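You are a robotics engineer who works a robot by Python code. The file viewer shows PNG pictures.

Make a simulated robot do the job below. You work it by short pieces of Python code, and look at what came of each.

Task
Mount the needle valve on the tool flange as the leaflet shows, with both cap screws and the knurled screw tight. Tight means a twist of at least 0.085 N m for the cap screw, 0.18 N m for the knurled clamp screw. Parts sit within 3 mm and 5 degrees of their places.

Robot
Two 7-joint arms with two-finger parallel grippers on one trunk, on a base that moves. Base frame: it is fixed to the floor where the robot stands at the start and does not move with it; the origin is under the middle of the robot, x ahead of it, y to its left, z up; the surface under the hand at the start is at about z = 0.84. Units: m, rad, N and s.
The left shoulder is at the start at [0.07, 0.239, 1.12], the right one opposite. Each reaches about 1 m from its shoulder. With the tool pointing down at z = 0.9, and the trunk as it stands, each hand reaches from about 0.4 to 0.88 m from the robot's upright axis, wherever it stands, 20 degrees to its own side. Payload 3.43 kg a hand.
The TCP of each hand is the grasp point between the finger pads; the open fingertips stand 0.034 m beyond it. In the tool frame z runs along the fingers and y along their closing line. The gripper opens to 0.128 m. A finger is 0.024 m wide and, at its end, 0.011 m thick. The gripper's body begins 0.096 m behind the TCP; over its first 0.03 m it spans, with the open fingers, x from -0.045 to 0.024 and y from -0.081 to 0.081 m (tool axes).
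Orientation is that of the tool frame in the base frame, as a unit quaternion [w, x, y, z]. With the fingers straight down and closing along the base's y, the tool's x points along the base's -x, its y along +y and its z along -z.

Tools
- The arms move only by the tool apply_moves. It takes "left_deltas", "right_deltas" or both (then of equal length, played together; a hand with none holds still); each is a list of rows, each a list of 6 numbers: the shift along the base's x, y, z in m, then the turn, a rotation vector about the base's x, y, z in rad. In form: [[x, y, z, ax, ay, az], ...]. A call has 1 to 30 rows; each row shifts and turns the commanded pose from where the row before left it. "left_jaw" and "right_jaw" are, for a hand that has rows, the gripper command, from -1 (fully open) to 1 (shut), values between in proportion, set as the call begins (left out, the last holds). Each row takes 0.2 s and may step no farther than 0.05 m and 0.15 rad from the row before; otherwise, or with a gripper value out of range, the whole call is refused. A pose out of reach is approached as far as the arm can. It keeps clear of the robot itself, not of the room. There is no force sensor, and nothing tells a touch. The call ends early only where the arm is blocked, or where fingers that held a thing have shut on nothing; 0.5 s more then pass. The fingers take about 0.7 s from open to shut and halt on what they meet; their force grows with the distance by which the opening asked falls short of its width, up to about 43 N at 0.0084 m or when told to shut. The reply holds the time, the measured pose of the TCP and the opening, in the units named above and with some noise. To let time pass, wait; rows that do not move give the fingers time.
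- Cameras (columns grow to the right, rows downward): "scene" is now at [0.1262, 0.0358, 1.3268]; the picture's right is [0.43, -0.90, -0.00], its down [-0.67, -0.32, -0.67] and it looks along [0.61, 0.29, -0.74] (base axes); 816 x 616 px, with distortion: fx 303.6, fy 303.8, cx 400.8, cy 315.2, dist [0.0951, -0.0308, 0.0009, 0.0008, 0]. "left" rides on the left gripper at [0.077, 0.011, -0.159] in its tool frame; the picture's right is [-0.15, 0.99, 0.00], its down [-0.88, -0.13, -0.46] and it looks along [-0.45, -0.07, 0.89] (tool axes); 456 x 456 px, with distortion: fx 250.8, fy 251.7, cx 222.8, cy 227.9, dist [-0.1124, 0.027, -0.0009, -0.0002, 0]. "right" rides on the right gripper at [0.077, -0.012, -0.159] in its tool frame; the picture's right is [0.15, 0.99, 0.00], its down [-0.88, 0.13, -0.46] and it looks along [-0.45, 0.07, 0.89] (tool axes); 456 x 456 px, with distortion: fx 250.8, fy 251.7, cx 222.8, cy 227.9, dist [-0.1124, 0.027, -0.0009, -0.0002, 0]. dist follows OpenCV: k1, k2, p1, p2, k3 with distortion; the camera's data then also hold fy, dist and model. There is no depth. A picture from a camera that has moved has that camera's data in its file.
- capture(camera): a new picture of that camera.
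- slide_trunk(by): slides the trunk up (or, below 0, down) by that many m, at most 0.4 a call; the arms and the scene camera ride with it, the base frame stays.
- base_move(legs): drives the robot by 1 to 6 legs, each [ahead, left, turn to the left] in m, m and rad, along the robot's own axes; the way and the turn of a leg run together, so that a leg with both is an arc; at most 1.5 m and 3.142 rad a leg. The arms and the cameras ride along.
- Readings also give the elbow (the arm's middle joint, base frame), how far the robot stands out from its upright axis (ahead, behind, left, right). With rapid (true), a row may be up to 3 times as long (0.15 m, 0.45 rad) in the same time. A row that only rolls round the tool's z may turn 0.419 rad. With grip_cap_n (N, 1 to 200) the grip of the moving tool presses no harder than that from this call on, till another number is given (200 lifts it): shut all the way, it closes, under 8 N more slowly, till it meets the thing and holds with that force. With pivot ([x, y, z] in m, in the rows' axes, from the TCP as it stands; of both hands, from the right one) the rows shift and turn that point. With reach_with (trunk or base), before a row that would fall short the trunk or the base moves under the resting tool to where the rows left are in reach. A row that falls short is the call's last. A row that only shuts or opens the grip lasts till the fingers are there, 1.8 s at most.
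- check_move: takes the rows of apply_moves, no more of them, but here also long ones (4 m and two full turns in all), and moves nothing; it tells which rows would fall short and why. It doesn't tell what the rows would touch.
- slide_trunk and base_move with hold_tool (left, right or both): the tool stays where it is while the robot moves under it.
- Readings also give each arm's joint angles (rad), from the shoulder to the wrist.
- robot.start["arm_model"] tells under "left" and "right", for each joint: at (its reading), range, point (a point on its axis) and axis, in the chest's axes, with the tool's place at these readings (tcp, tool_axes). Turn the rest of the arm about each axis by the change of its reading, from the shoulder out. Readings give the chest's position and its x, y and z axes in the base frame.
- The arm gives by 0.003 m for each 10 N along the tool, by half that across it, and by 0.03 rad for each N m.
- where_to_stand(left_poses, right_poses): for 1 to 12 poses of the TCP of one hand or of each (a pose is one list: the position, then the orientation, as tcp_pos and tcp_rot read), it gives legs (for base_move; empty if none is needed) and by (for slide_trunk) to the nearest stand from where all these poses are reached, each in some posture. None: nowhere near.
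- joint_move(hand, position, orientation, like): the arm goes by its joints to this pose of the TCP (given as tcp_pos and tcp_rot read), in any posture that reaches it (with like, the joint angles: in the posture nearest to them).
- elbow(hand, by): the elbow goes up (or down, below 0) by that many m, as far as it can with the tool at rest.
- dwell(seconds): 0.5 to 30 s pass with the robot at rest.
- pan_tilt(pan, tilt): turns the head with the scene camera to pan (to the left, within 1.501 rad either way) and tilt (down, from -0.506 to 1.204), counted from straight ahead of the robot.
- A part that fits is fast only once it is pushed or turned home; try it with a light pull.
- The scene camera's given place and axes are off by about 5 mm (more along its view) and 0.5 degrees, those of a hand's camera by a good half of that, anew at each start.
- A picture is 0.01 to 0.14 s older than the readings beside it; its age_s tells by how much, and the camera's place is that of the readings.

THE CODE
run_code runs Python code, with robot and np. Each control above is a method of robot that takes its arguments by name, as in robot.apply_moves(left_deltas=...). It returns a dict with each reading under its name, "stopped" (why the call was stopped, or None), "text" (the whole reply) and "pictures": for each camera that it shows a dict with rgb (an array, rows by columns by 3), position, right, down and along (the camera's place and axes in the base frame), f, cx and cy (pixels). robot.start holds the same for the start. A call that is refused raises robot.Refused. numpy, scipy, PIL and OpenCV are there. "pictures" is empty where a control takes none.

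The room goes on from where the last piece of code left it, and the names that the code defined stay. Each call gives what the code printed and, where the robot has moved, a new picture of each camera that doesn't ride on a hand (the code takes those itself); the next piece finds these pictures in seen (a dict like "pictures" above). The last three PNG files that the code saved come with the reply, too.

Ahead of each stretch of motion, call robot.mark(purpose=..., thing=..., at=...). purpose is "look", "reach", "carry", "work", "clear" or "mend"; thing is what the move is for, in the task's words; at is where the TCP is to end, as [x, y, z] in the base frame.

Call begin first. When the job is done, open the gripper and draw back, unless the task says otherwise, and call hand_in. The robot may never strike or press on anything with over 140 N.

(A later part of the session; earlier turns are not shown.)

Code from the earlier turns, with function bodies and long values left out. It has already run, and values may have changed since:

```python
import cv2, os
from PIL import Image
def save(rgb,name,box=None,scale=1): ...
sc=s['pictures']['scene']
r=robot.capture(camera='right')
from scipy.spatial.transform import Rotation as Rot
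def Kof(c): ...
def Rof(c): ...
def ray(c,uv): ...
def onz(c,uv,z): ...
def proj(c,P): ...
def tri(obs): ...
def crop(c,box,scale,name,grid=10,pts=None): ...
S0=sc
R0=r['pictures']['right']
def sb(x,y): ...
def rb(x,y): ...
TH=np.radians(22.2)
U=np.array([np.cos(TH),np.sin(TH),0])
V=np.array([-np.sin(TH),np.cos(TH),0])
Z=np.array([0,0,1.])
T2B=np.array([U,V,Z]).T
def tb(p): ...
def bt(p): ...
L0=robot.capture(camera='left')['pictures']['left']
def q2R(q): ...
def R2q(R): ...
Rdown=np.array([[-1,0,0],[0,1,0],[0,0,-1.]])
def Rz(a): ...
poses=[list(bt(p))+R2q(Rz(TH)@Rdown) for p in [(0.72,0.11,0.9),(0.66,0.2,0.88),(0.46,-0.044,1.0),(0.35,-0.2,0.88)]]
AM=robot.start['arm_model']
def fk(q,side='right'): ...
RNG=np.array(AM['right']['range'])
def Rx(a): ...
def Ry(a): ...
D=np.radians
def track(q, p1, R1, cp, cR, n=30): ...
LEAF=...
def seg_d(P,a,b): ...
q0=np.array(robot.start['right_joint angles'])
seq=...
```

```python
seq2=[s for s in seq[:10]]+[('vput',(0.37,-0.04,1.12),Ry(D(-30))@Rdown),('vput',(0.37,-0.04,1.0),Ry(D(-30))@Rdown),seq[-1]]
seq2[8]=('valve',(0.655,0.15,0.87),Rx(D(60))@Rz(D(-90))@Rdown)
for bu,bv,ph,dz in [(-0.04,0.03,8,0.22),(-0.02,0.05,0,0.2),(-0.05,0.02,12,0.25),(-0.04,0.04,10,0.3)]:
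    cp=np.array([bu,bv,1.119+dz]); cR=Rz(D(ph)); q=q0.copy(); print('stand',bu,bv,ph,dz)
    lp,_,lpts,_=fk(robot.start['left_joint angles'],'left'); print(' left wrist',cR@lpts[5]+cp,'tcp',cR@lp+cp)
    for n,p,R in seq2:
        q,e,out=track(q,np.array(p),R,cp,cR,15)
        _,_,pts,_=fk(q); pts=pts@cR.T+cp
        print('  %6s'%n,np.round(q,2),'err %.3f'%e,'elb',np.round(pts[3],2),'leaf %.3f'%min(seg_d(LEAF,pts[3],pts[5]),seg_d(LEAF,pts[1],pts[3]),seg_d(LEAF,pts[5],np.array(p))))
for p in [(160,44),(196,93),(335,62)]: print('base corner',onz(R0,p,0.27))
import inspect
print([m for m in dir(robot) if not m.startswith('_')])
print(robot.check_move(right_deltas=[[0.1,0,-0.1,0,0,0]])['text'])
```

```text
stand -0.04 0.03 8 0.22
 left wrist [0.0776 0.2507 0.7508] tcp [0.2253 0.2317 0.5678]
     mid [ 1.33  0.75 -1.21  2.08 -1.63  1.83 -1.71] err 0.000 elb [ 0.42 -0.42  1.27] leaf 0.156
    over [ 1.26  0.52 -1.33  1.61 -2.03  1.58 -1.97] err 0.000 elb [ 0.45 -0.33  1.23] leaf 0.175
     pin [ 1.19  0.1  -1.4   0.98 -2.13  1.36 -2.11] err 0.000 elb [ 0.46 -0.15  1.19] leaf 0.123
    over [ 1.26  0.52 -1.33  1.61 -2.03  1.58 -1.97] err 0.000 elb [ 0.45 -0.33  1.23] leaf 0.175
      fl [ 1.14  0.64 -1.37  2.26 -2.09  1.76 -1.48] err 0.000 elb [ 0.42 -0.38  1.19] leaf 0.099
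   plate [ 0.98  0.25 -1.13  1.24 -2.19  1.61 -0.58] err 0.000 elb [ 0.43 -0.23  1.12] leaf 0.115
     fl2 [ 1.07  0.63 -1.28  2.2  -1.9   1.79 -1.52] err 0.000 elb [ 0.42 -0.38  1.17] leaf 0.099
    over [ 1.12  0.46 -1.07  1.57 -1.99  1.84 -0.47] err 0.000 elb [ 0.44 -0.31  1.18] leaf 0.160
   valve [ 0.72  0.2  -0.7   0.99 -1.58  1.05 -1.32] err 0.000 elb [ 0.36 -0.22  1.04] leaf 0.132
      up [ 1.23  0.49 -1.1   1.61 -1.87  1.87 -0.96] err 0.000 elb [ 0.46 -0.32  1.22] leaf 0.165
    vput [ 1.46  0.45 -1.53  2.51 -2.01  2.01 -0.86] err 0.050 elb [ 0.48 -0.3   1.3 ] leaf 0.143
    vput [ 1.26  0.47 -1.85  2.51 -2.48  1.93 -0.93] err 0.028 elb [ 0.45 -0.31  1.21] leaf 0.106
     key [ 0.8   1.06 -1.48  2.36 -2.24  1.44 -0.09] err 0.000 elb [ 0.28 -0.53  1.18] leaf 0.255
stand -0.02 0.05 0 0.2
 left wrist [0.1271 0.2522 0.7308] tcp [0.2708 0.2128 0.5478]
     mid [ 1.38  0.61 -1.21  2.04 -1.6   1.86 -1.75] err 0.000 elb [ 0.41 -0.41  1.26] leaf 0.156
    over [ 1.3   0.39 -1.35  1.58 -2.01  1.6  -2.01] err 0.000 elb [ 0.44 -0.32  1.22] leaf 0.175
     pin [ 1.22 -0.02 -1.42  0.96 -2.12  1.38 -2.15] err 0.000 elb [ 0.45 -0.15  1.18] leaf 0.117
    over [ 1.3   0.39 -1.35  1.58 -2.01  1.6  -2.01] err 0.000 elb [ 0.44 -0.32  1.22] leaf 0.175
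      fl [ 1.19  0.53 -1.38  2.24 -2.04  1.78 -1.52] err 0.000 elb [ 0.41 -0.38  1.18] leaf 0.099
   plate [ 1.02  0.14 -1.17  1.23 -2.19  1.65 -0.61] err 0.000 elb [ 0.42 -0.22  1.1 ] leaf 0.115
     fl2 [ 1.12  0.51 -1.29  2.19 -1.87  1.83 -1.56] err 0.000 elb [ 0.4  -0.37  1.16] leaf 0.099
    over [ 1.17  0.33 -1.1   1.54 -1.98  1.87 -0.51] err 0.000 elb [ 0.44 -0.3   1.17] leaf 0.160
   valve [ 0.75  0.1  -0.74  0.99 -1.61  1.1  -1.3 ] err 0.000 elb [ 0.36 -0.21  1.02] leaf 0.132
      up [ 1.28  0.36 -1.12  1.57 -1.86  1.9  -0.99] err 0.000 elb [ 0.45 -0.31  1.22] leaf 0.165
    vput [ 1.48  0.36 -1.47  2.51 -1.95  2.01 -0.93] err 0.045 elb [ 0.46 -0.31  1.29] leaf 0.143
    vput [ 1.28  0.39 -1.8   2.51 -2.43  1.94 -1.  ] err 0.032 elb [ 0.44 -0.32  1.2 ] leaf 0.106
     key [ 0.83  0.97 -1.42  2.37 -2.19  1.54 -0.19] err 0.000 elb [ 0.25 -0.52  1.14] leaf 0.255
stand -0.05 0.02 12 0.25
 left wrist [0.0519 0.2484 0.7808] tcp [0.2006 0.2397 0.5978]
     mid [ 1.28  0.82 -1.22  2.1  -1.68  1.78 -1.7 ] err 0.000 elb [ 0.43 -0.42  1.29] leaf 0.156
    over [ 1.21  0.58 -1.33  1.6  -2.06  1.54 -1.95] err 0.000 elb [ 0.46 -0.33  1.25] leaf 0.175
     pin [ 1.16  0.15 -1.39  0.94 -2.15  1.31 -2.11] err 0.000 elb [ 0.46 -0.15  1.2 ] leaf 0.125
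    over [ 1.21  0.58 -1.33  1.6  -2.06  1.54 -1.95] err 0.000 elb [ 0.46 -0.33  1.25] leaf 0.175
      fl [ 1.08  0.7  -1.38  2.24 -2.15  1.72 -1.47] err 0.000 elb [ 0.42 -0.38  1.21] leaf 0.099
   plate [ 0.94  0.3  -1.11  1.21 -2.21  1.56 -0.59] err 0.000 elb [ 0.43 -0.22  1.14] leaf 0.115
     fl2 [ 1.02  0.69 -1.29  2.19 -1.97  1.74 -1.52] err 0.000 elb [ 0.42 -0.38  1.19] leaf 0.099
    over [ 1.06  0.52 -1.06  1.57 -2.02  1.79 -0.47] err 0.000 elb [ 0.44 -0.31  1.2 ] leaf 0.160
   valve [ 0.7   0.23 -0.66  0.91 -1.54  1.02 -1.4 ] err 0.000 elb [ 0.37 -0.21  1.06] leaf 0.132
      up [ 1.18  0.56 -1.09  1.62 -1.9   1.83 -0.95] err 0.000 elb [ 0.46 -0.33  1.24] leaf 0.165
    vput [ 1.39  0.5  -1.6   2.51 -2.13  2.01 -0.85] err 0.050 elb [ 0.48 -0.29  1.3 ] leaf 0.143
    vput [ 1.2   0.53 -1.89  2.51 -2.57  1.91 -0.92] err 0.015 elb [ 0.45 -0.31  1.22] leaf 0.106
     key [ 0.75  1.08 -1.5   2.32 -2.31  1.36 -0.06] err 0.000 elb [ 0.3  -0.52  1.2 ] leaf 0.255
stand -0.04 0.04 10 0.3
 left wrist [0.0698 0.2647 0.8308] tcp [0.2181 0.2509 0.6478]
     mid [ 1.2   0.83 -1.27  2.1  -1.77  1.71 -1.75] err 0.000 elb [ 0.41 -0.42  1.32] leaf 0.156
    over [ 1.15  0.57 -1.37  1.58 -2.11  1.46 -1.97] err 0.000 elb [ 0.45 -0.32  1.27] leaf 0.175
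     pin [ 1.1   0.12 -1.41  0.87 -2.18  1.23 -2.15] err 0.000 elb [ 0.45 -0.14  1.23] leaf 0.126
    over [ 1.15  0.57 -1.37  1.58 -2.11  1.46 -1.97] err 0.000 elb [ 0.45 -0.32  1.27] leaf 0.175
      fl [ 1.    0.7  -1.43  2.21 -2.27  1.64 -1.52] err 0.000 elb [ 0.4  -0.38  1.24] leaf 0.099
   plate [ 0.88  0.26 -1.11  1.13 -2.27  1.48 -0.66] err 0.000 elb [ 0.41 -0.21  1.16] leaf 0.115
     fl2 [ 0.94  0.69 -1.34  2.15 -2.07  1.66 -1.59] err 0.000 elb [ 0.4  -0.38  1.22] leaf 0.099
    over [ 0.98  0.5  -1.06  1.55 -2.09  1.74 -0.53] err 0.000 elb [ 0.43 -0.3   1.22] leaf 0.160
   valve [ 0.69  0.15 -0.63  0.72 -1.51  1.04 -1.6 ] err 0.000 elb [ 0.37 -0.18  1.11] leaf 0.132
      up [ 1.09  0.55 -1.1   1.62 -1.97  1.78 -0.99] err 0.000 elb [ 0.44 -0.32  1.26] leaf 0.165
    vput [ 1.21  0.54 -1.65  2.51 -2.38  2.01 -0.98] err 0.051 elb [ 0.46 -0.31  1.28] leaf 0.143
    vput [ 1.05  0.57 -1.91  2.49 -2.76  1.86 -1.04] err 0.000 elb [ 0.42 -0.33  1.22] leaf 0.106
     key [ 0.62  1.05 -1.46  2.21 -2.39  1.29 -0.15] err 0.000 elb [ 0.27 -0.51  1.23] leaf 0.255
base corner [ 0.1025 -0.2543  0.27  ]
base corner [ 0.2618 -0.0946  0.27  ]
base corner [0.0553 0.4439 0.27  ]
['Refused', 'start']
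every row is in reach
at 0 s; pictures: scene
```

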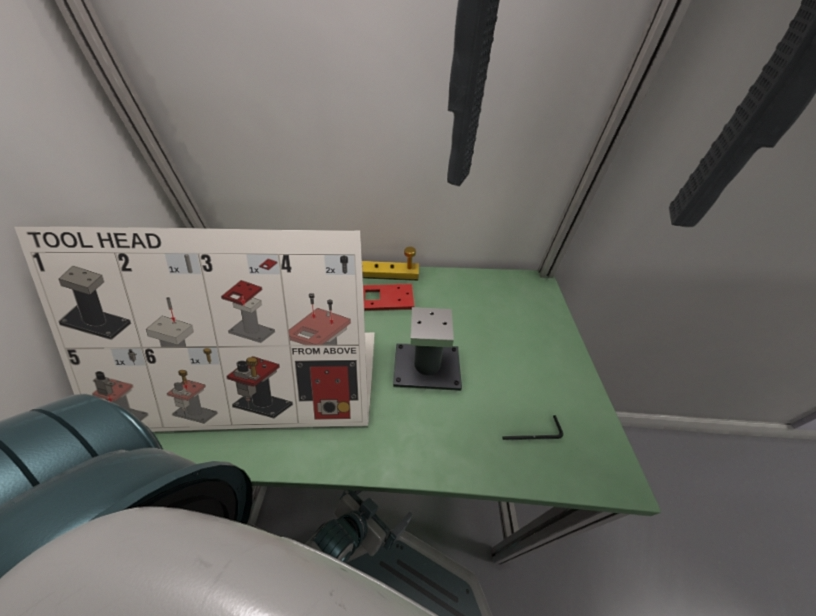

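```python
for p in [(340,0),(342,30),(344,60)]: print('bar',onz(R0,p,0.0),tb(onz(R0,p,0.0)),onz(R0,p,0.27))
for p in [(262,487),(252,523)]: print('bar S',onz(S0,p,0.0),tb(onz(S0,p,0.0)),tb(onz(S0,p,0.2)))
print(tb(onz(R0,(455,39),0.84)),tb(onz(R0,(453,236),0.84)),tb(onz(S0,(16,227),1.104)))
save(np.clip(R0['rgb']*1.5,0,255),'c.png',(260,0,456,110),7)
save(np.clip(S0['rgb']*1.3,0,255),'b.png',(0,0,300,460),2)
```

```text
bar [-0.2509  0.4914  0.    ] [-0.0466  0.5498  0.    ] [-0.1489  0.4012  0.27  ]
bar [-0.138   0.5376  0.    ] [0.0754 0.5499 0.    ] [-0.0575  0.4385  0.27  ]
bar [-0.0161  0.5871  0.    ] [0.2069 0.5496 0.    ] [0.041  0.4785 0.27  ]
bar S [0.1946 0.6549 0.    ] [0.4276 0.5328 0.    ] [0.3828 0.4503 0.2   ]
bar S [0.0959 0.606  0.    ] [0.3178 0.5248 0.    ] [0.2895 0.4435 0.2   ]
[0.2516 0.3998 0.84  ] [0.7376 0.4759 0.84  ] [0.4544 0.4817 1.104 ]
at 0 s; pictures: c.png, b.png
```

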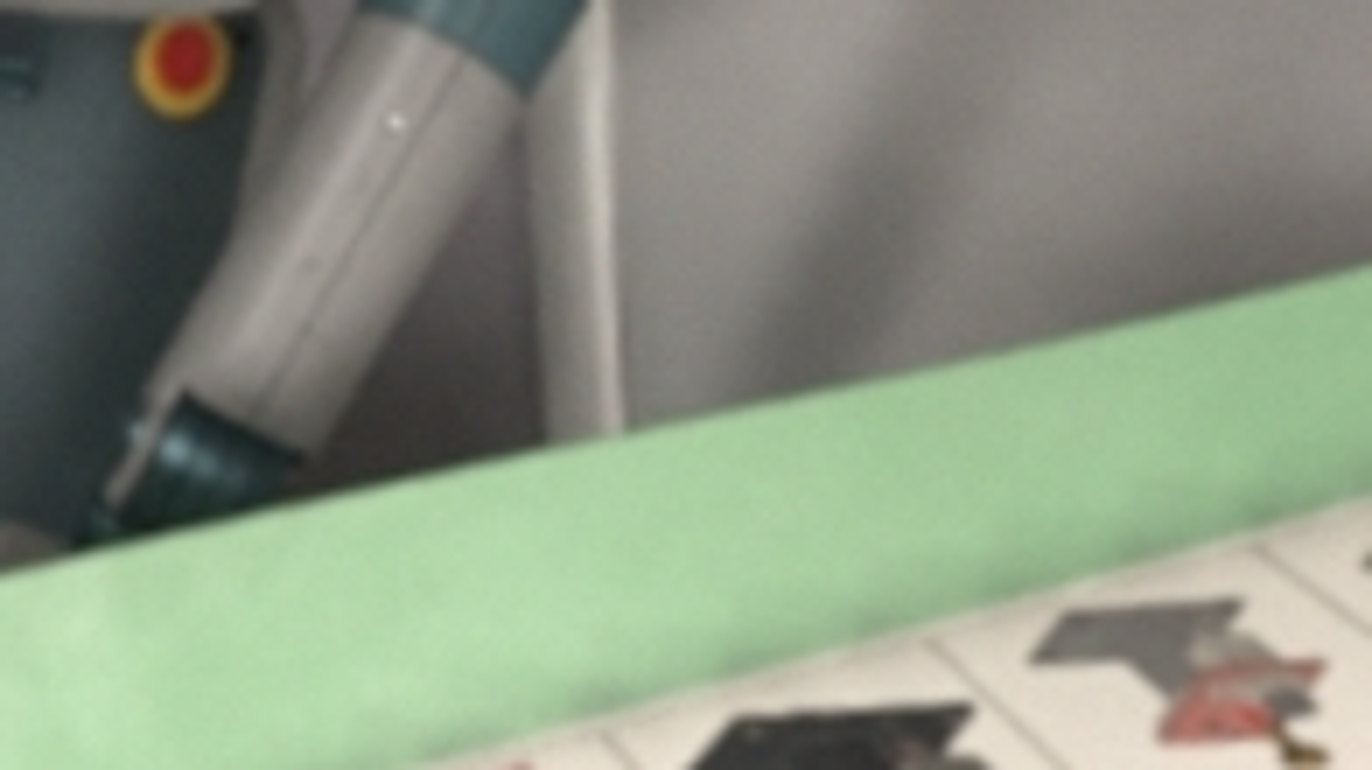

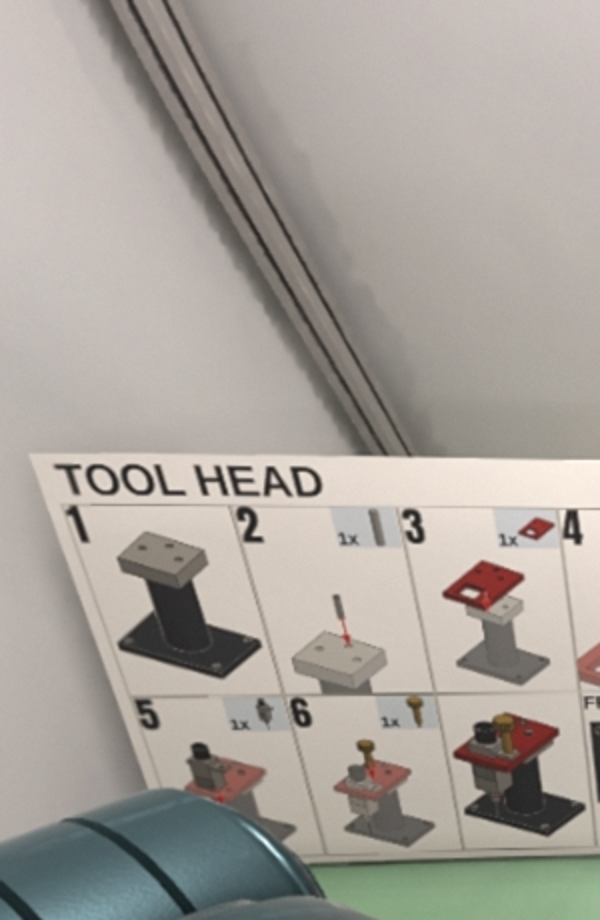

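```python
robot.mark(purpose='reach',thing='dowel pin',at=[0.62,0.37,0.91])
r=robot.base_move(legs=[[-0.042,0.016,0.56]]); print(r['stopped'])
r=robot.slide_trunk(by=0.22,hold_tool='right'); print(r['stopped'])
robot.mark(purpose='look',thing='tool flange and parts',at=[float(x) for x in r['right_tcp_pos']])
r=robot.pan_tilt(pan=-0.3,tilt=0.92); print(r['text'])
print(r['pictures'].keys())
```

```text
None
None
clock: 7.5
left_tcp_pos: [0.1177, 0.2974, 0.5663]
left_tcp_rot: [0.331, -0.157, 0.93, 0.04]
left_gripper_width: 0.128
left_joint angles: [-0.518, 0.096, -0.223, 1.552, -0.014, -0.347, 0.021]
left_elbow: [-0.2849, 0.1769, 0.9515]
right_tcp_pos: [0.2474, 0.2195, 1.256]
right_tcp_rot: [-0.001, -0.275, 0.962, 0.0]
right_gripper_width: 0.1281
right_joint angles: [1.712, 0.145, -1.229, 2.171, -1.244, 1.784, -1.058]
right_elbow: [0.5151, 0.0329, 1.4105]
trunk travel left (down, up): [-0.82, 0.12]
robot x, y, heading: [-0.0417, 0.0088, 0.553]
stands out: [0.574, 0.299, 0.338, 0.352]
chest position: [-0.0423, 0.0065, 1.3401]
chest axes: [[0.8494, 0.5278, -0.002], [-0.5278, 0.8494, -0.0004], [0.0015, 0.0014, 1.0]]
head pan, tilt: [-0.3, 0.92]
dict_keys([])
at 8 s; pictures: scene
```

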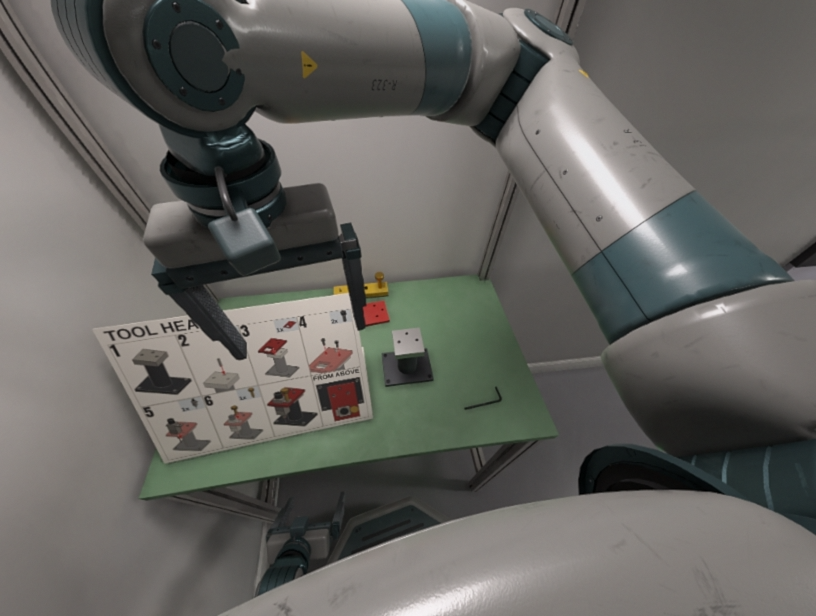

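```python
last=r
def snap(cam='right',n=6):
    ps=[robot.capture(camera=cam)['pictures'][cam] for _ in range(n)]
    c=dict(ps[0]); c['rgb']=np.mean([p['rgb'].astype(float) for p in ps],0)
    for k in ('position','right','down','along'): c[k]=np.mean([p[k] for p in ps],0)
    c['sd']=(np.std([p['position'] for p in ps],0),np.std([p['along'] for p in ps],0),np.std([p['rgb'].astype(float) for p in ps],0).mean())
    return c
import time; t=time.time()
C1=snap(); print(C1['sd'],time.time()-t); print(robot.capture(camera='right')['text'])
print({k:v for k,v in C1.items() if k!='rgb'})
save(C1['rgb'][::-1,::-1],'a.png',(0,130,456,380),4)
S1=snap('scene'); print(S1['sd'])
crop(S1,(320,260,520,420),7,'b.png',20)
```

```text
(array([0., 0., 0.]), array([0., 0., 0.]), np.float64(2.430769887406478)) 2.764216899871826
taken
{'position': array([0.1876, 0.1683, 1.4144]), 'right': array([-0.6467,  0.7628,  0.0009]), 'down': array([0.6795, 0.5754, 0.4551]), 'along': array([ 0.3467,  0.2949, -0.8904]), 'f': 250.8, 'cx': 222.8, 'cy': 227.9, 'fy': 251.7, 'dist': array([-0.1124,  0.027 , -0.0009, -0.0002,  0.    ]), 'model': 'radial', 'age_s': 0.066, 'sd': (array([0., 0., 0.]), array([0., 0., 0.]), np.float64(2.430769887406478))}
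(array([0., 0., 0.]), array([0., 0., 0.]), np.float64(0.6628250505553394))
at 8 s; pictures: a.png, b.png
```

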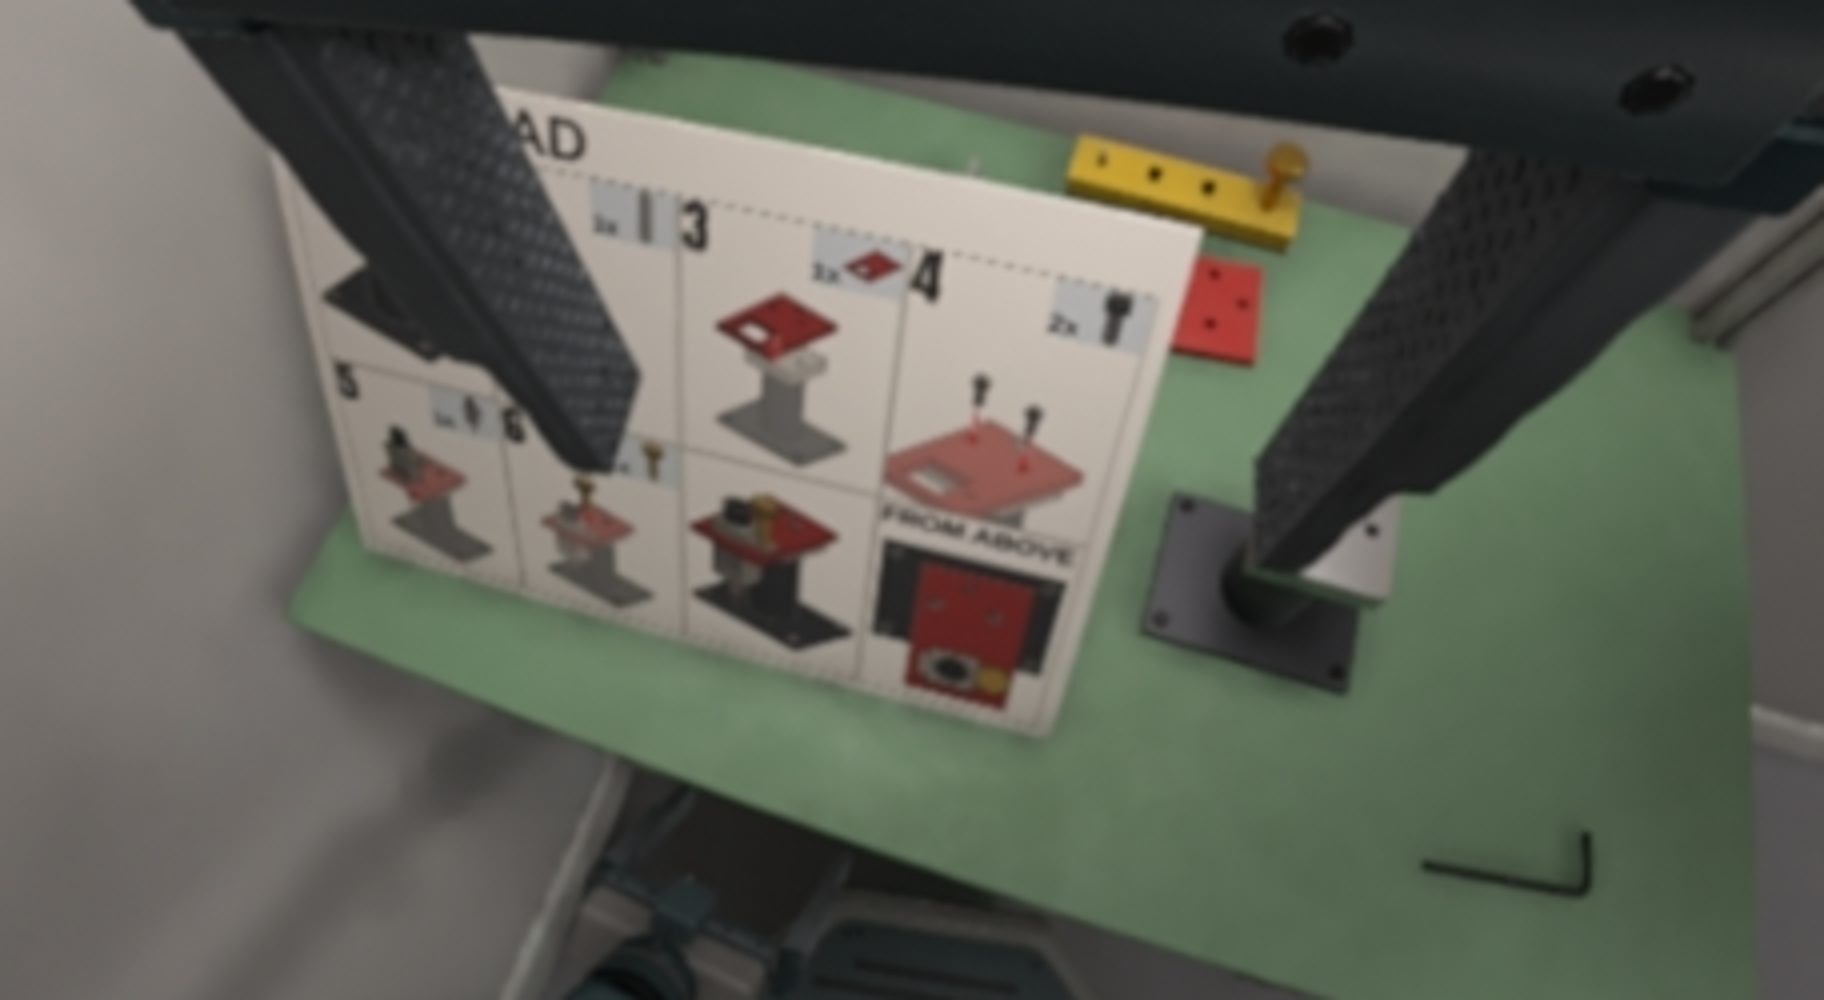

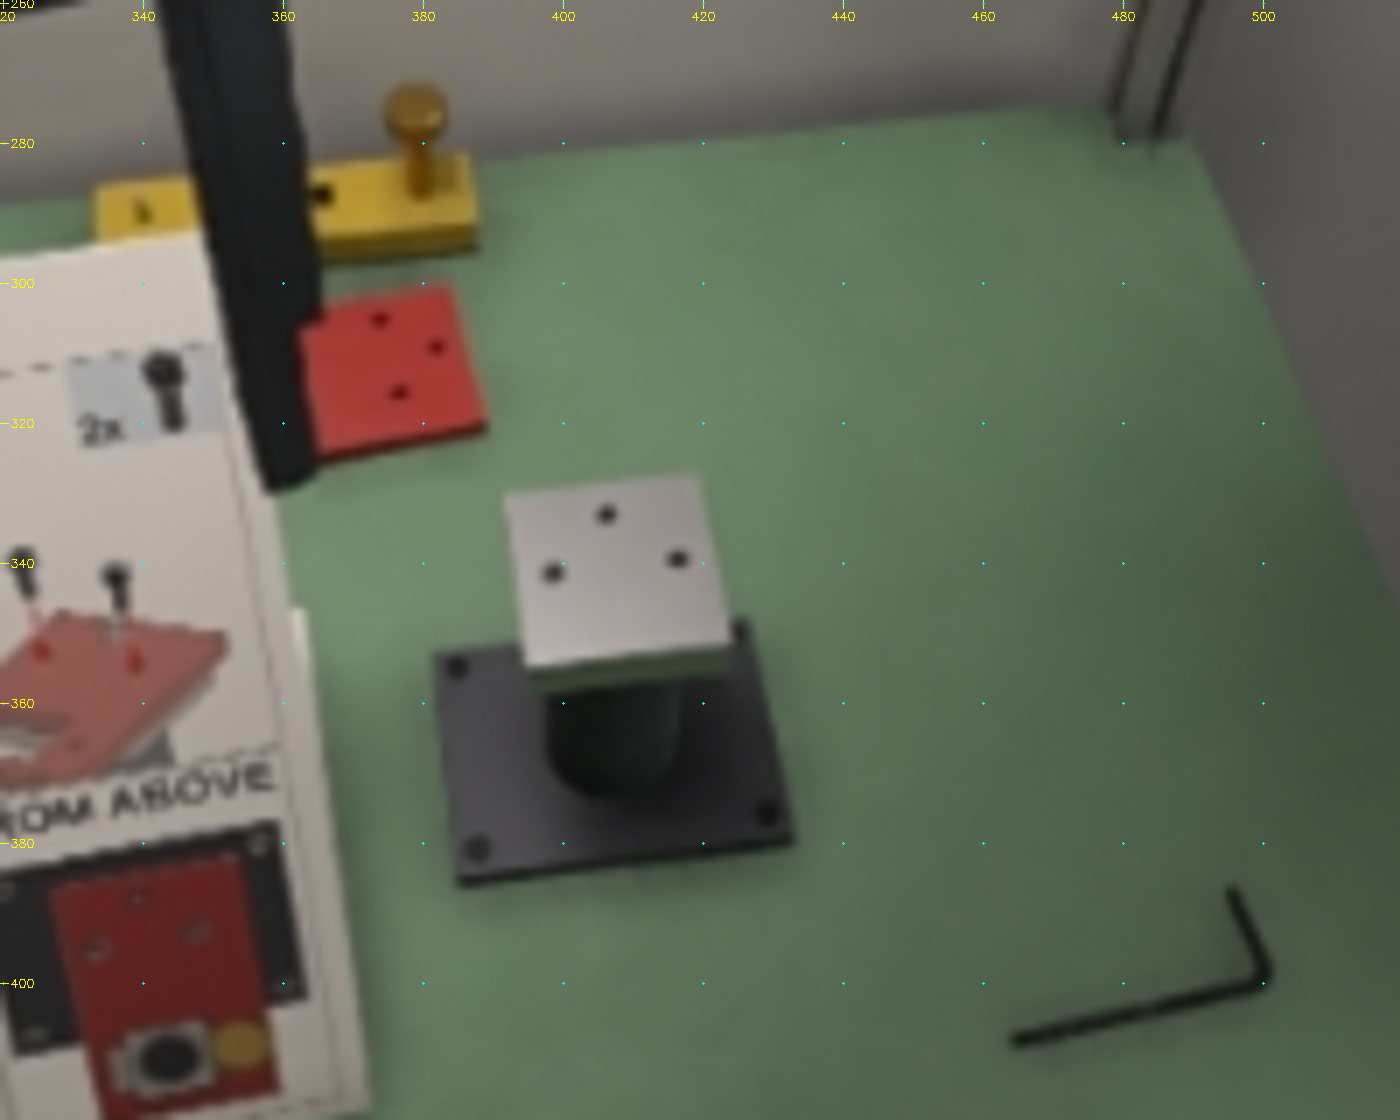

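```python
def c1(x,y): return (455-(x/4-.5),455-(130+y/4-.5))
def s1(x,y): return (320+x/7-.5,260+y/7-.5)
for n,o in [('leaf corner',[(S0,(1441/4-.5,210+82/4-.5)),(R0,(358.3,238.3)),(C1,c1(1204,229)),(S1,s1(203,231))]),
 ('screw A',[(S0,sb(261,232)),(R0,(308.2,267.6)),(C1,c1(1208,188)),(S1,s1(321,194))]),
 ('screw B',[(S0,sb(182,229)),(C1,c1(1154,174))]),
 ('pin',[(C1,c1(1102,159)),(S1,s1(143,212))]),
 ('knurl',[(S0,sb(350,155)),(R0,(297,281.3)),(C1,c1(1287,160)),(S1,s1(415,110))]),
 ('right hole',[(S0,sb(524,517)),(R0,rb(517,401)),(C1,c1(1372,530)),(S1,s1(678,559))]),
 ('plate pin hole',[(S0,sb(337,367)),(R0,(289,244.5)),(C1,c1(1243,303)),(S1,s1(437,347))]),
 ]:
    P,e=tri(o); print(n,tb(P),e)
print(tb(onz(C1,c1(1102,159),0.865)),tb(onz(C1,c1(1154,174),0.862)))
L1=snap('left',3)
crop(L1,(0,0,456,330),3,'a.png',50)
crop(S1,(500,330,640,400),8,'b.png',10)
crop(S1,(120,0,400,370),3,'c.png',20)
```

```text
leaf corner [0.4845 0.0615 1.1045] [array([-0.62, -0.98]), array([-0.16, -1.23]), array([3.34, 0.12]), array([ 3.01, -1.24])]
screw A [0.713  0.0409 0.8653] [array([ 0.26, -0.51]), array([-0.08, -0.35]), array([0.96, 0.13]), array([ 0.68, -0.09])]
screw B [0.7106 0.0781 0.8669] [array([ 0.56, -0.39]), array([ 0.56, -0.23])]
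pin [0.6909 0.1138 0.8905] [array([ 0.38, -0.46]), array([ 0.18, -0.51])]
knurl [ 0.7124 -0.0014  0.9114] [array([ 0.37, -0.36]), array([ 0.1 , -0.21]), array([ 0.85, -0.12]), array([ 0.51, -0.22])]
right hole [ 0.4482 -0.0648  0.9668] [array([ 0.32, -0.79]), array([-0.39, -0.52]), array([ 1.33, -0.06]), array([ 0.52, -0.41])]
plate pin hole [ 0.6364 -0.0001  0.8507] [array([ 0.55, -0.62]), array([-0.16, -0.43]), array([ 1.2 , -0.15]), array([ 0.49, -0.39])]
[0.7149 0.1146 0.865 ] [0.7162 0.0767 0.862 ]
at 8 s; pictures: a.png, b.png, c.png
```

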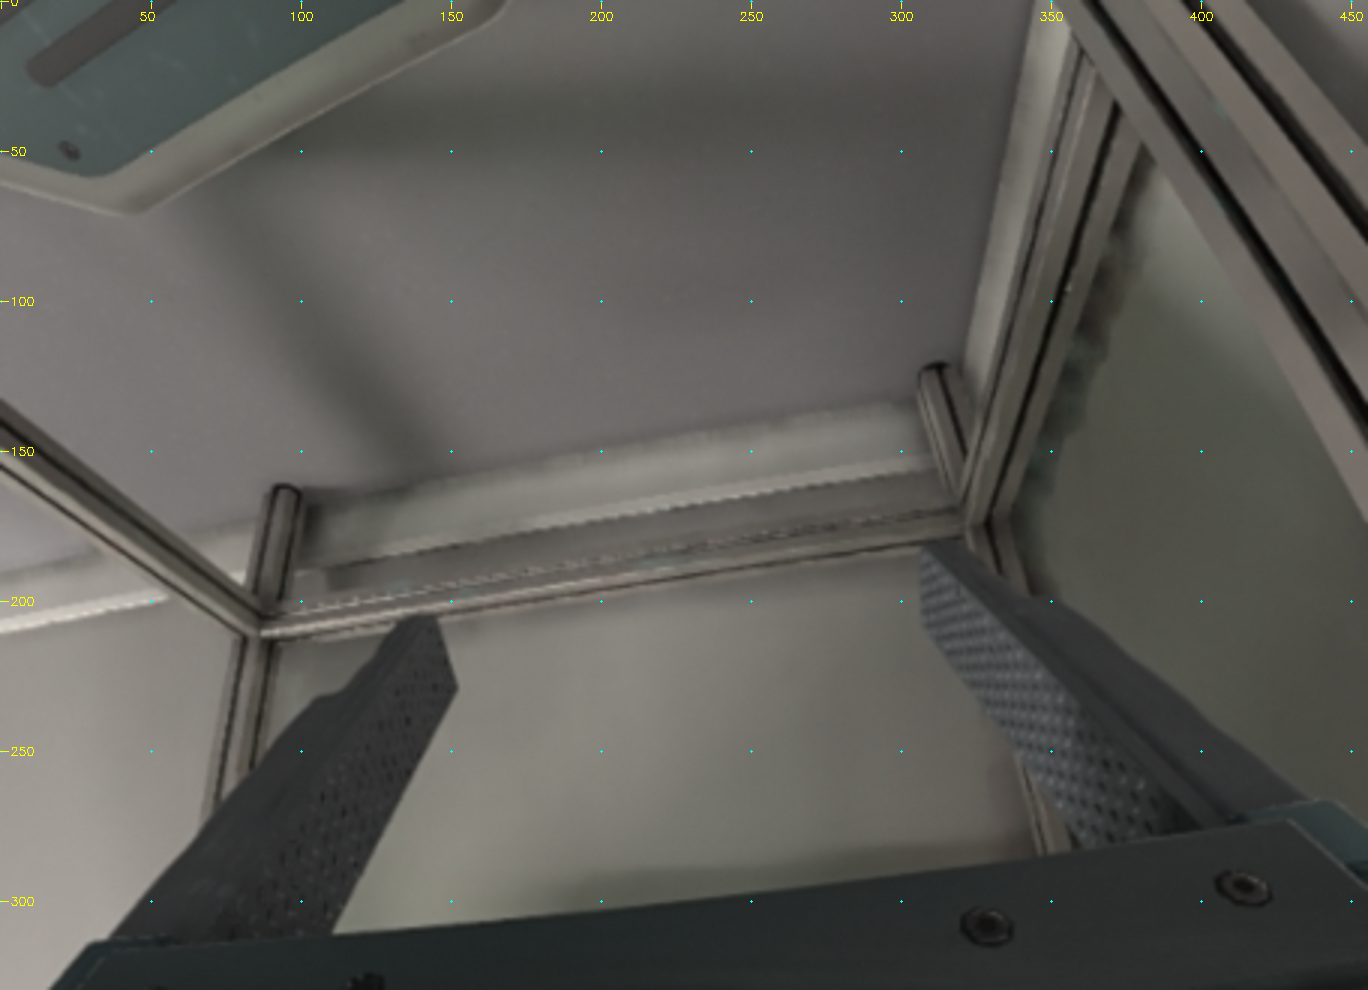

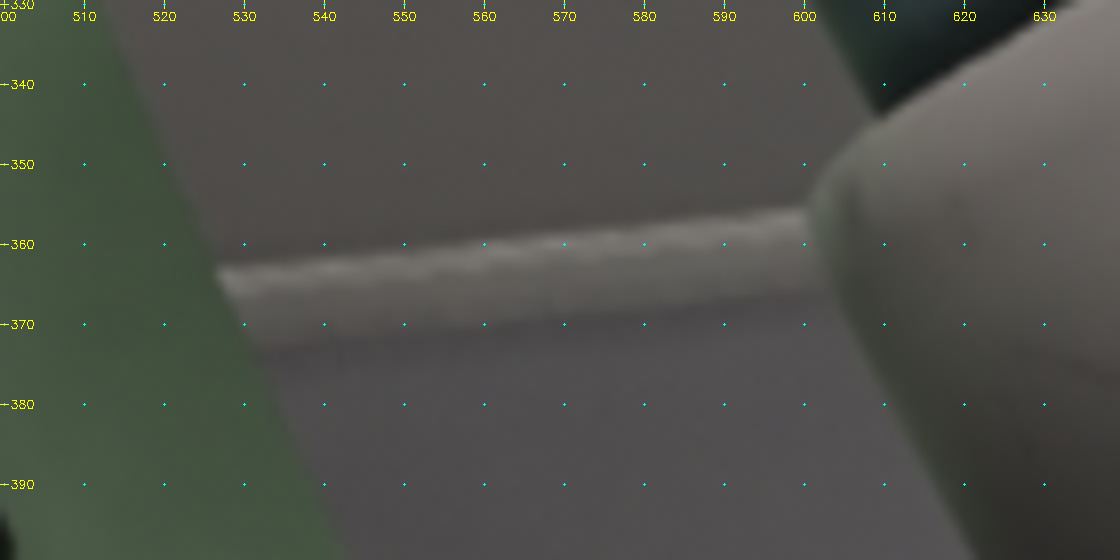

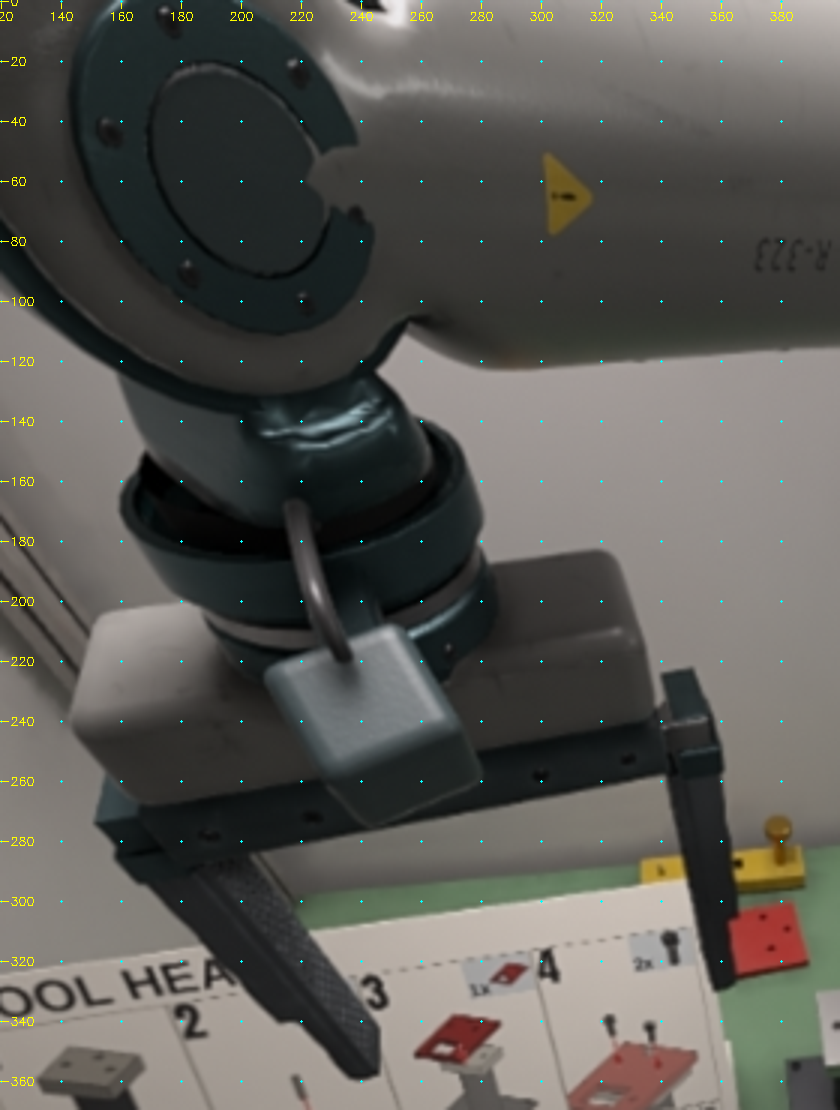

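```python
for p in [(20,187),(200,150),(290,134)]: print('L1 foot',tb(onz(L1,p,0)))
for p in [(540,371.5),(590,366.5)]: print('S1 foot',tb(onz(S1,p,0)))
for p in [s1(600,152),s1(1000,112)]: print('S1 back edge',tb(onz(S1,p,0.84)))
# given mount of the hand camera (tool axes)
MP=np.array([0.077,-0.012,-0.159])
def mount_from(c,rd):
    Rt=q2R(rd['right_tcp_rot']); return Rt.T@(c['position']-np.array(rd['right_tcp_pos'])), Rt.T@Rof(c)
ms=[mount_from(R0,robot.start),mount_from(C1,last)]
for m in ms: print(m[0],Rot.from_matrix(m[1]).as_rotvec())
def cur():
    return tb(last['right_tcp_pos']), T2B.T@q2R(last['right_tcp_rot'])
CMD=list(cur())
def rows_for(way,start,step=0.04,astep=0.12):
    rows=[]; p,R=start
    for w in way:
        p1=np.array(w[0],float); R1=R if w[1] is None else w[1]
        st=w[2] if len(w)>2 else step
        rv=Rot.from_matrix(R1@R.T).as_rotvec()
        n=int(max(1,np.ceil(np.linalg.norm(p1-p)/st-1e-9),np.ceil(np.linalg.norm(rv)/astep-1e-9)))
        rows+=[[float(x) for x in np.r_[bt((p1-p)/n),bt(rv/n)]]]*n
        p,R=p1,R1
    return rows,(p,R)
def show():
    p,R=cur(); print('t',last['clock'],'tcp',p,'err mm',(p-CMD[0])*1e3,'rot err',Rot.from_matrix(R@CMD[1].T).as_rotvec(),'w',last['right_gripper_width'],'\n  q',last['right_joint angles'],'elb',tb(last['right_elbow']),'chest',last['chest position'],'stopped',last['stopped'])
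def go(way,jaw=None,step=0.04,astep=0.12,quiet=False,**kw):
    global last
    rows,end=rows_for(way,CMD,step,astep)
    assert len(rows)<=30,len(rows)
    if jaw is not None: kw['right_jaw']=float(jaw)
    last=robot.apply_moves(right_deltas=rows,**kw)
    CMD[0],CMD[1]=end
    if not quiet or last['stopped']: show()
    return last
def jw(w): return 1-2*w/0.128
def mark(purpose,thing,p): robot.mark(purpose=purpose,thing=thing,at=[round(float(x),4) for x in bt(p)])
VIEWS={'C1':C1}; C1['rd']=last
def view(name,n=6):
    c=snap('right',n); c['rd']=last; VIEWS[name]=c; ms.append(mount_from(c,last)); return c
mark('reach','dowel pin',(0.71,0.115,0.9))
go([((0.40,0.0,1.215),Rz(D(3))@Rdown),((0.47,-0.05,1.14),Rdown)])
C2=view('C2'); print(ms[-1][0],Rot.from_matrix(ms[-1][1]).as_rotvec()); print(last['pictures'].keys())
crop(C2,(0,0,456,330),3,'a.png',50)
```

```text
L1 foot [ 0.7632 -0.7429  0.    ]
L1 foot [0.7618 0.0848 0.    ]
L1 foot [0.7571 0.4136 0.    ]
S1 foot [ 0.762  -0.8404  0.    ]
S1 foot [ 0.7602 -1.1169 -0.    ]
S1 back edge [ 0.7455 -0.0824  0.84  ]
S1 back edge [ 0.7458 -0.2664  0.84  ]
[ 0.0767 -0.0106 -0.1576] [-0.3914 -0.3368  1.3954]
[ 0.0781 -0.0118 -0.1583] [-0.3908 -0.3373  1.3958]
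t 10.1 tcp [ 0.4681 -0.0516  1.1407] err mm [-1.894  -1.5942  0.7   ] rot err [ 0.0004  0.002  -0.0009] w 0.1281 
  q [1.569, 0.686, -1.449, 2.162, -1.508, 1.674, -1.494] elb [ 0.4577 -0.3871  1.342 ] chest [-0.0418, 0.0054, 1.338] stopped None
[ 0.0777 -0.0122 -0.1599] [-0.39   -0.3371  1.3926]
dict_keys([])
at 10 s; pictures: scene, a.png
```

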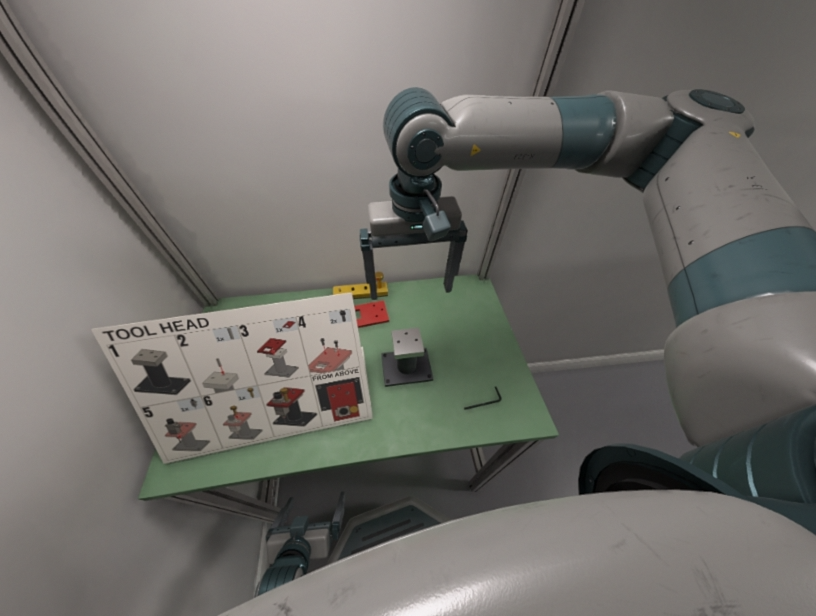

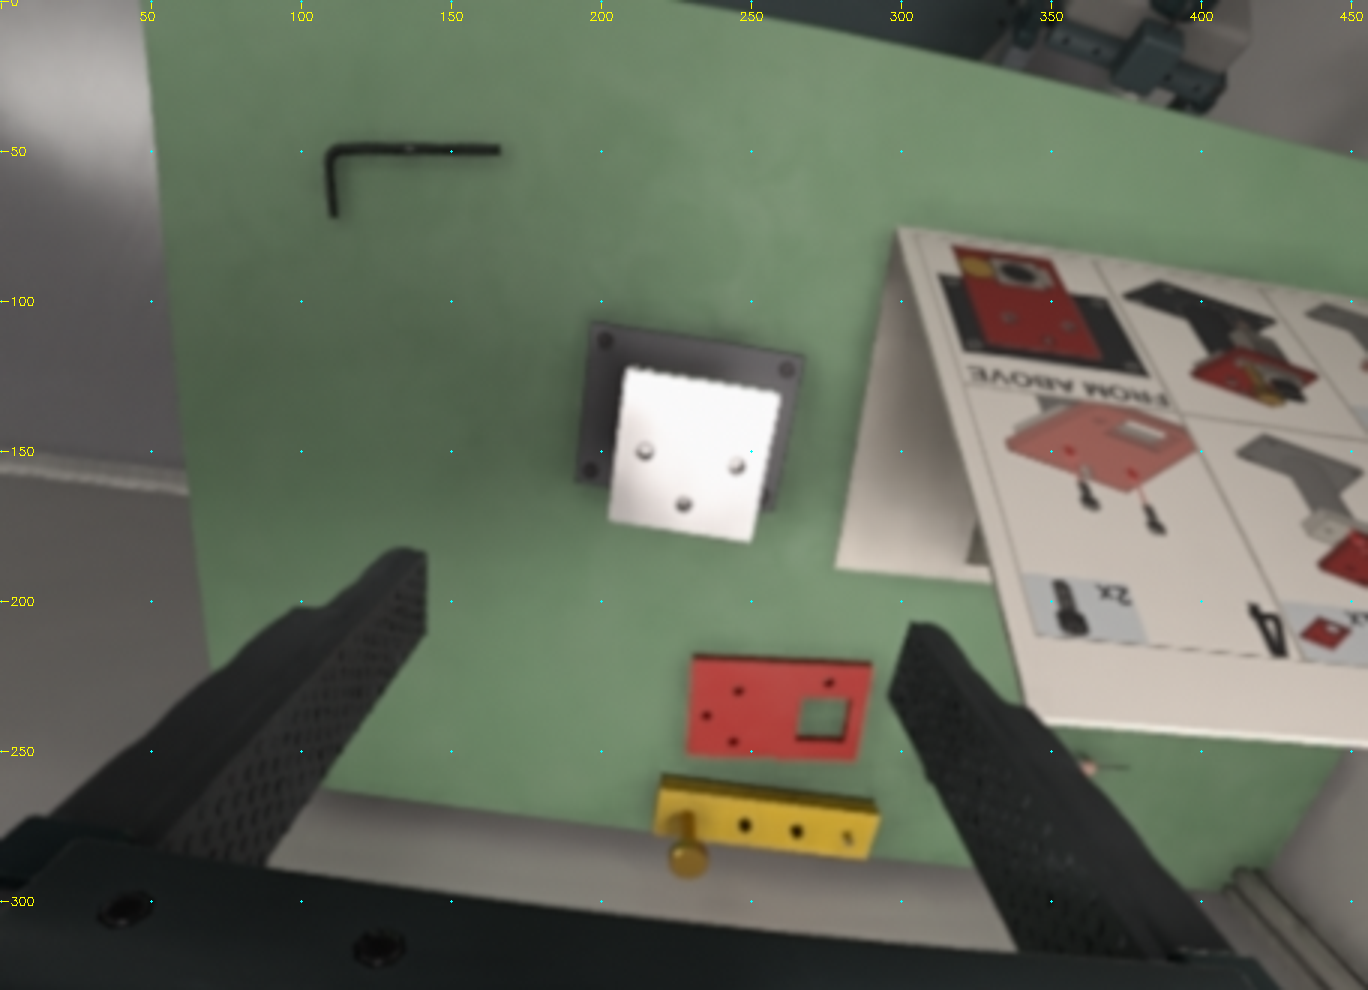

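```python
S2=snap('scene',2); S2['rd']=last
go([((0.58,-0.025,1.05),Rdown)])
C3=view('C3')
go([((0.675,0.10,0.975),Rdown)],jaw=jw(0.06))
C4=view('C4')
for m in ms: print(m[0],Rot.from_matrix(m[1]).as_rotvec())
for c in (C2,C3,C4): print(tb(c['position']),tb(c['along']),tb(c['right']))
crop(C3,(0,0,456,330),3,'a.png',50)
crop(C4,(0,0,456,330),3,'b.png',50)
crop(S2,(340,70,520,310),5,'c.png',20)
```

```text
t 11.4 tcp [ 0.5775 -0.0244  1.0512] err mm [-2.5133  0.5927  1.2   ] rot err [-0.0012  0.0043  0.0011] w 0.1281 
  q [1.436, 0.583, -1.515, 1.773, -1.682, 1.578, -1.785] elb [ 0.4743 -0.3484  1.29  ] chest [-0.0414, 0.0059, 1.338] stopped None
t 13.0 tcp [0.673  0.0993 0.9752] err mm [-2.0017 -0.7272  0.2   ] rot err [-0.0004 -0.002   0.003 ] w 0.0597 
  q [1.368, 0.195, -1.55, 1.126, -1.747, 1.468, -2.037] elb [ 0.4899 -0.1852  1.2549] chest [-0.0413, 0.0048, 1.3388] stopped None
[ 0.0767 -0.0106 -0.1576] [-0.3914 -0.3368  1.3954]
[ 0.0781 -0.0118 -0.1583] [-0.3908 -0.3373  1.3958]
[ 0.0777 -0.0122 -0.1599] [-0.39   -0.3371  1.3926]
[ 0.076  -0.0121 -0.1594] [-0.3894 -0.3365  1.3951]
[ 0.0762 -0.0119 -0.1605] [-0.3884 -0.3369  1.3973]
[ 0.3907 -0.0637  1.3007] [ 0.4496  0.067  -0.8907] [-0.1479  0.989  -0.0003]
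[ 0.5022 -0.0364  1.2109] [ 0.4467  0.0659 -0.8922] [-0.1475  0.9891 -0.0009]
[0.5966 0.0872 1.1356] [ 0.4518  0.066  -0.8896] [-0.1473  0.9891 -0.0014]
at 13 s; pictures: scene, a.png, b.png, c.png
```

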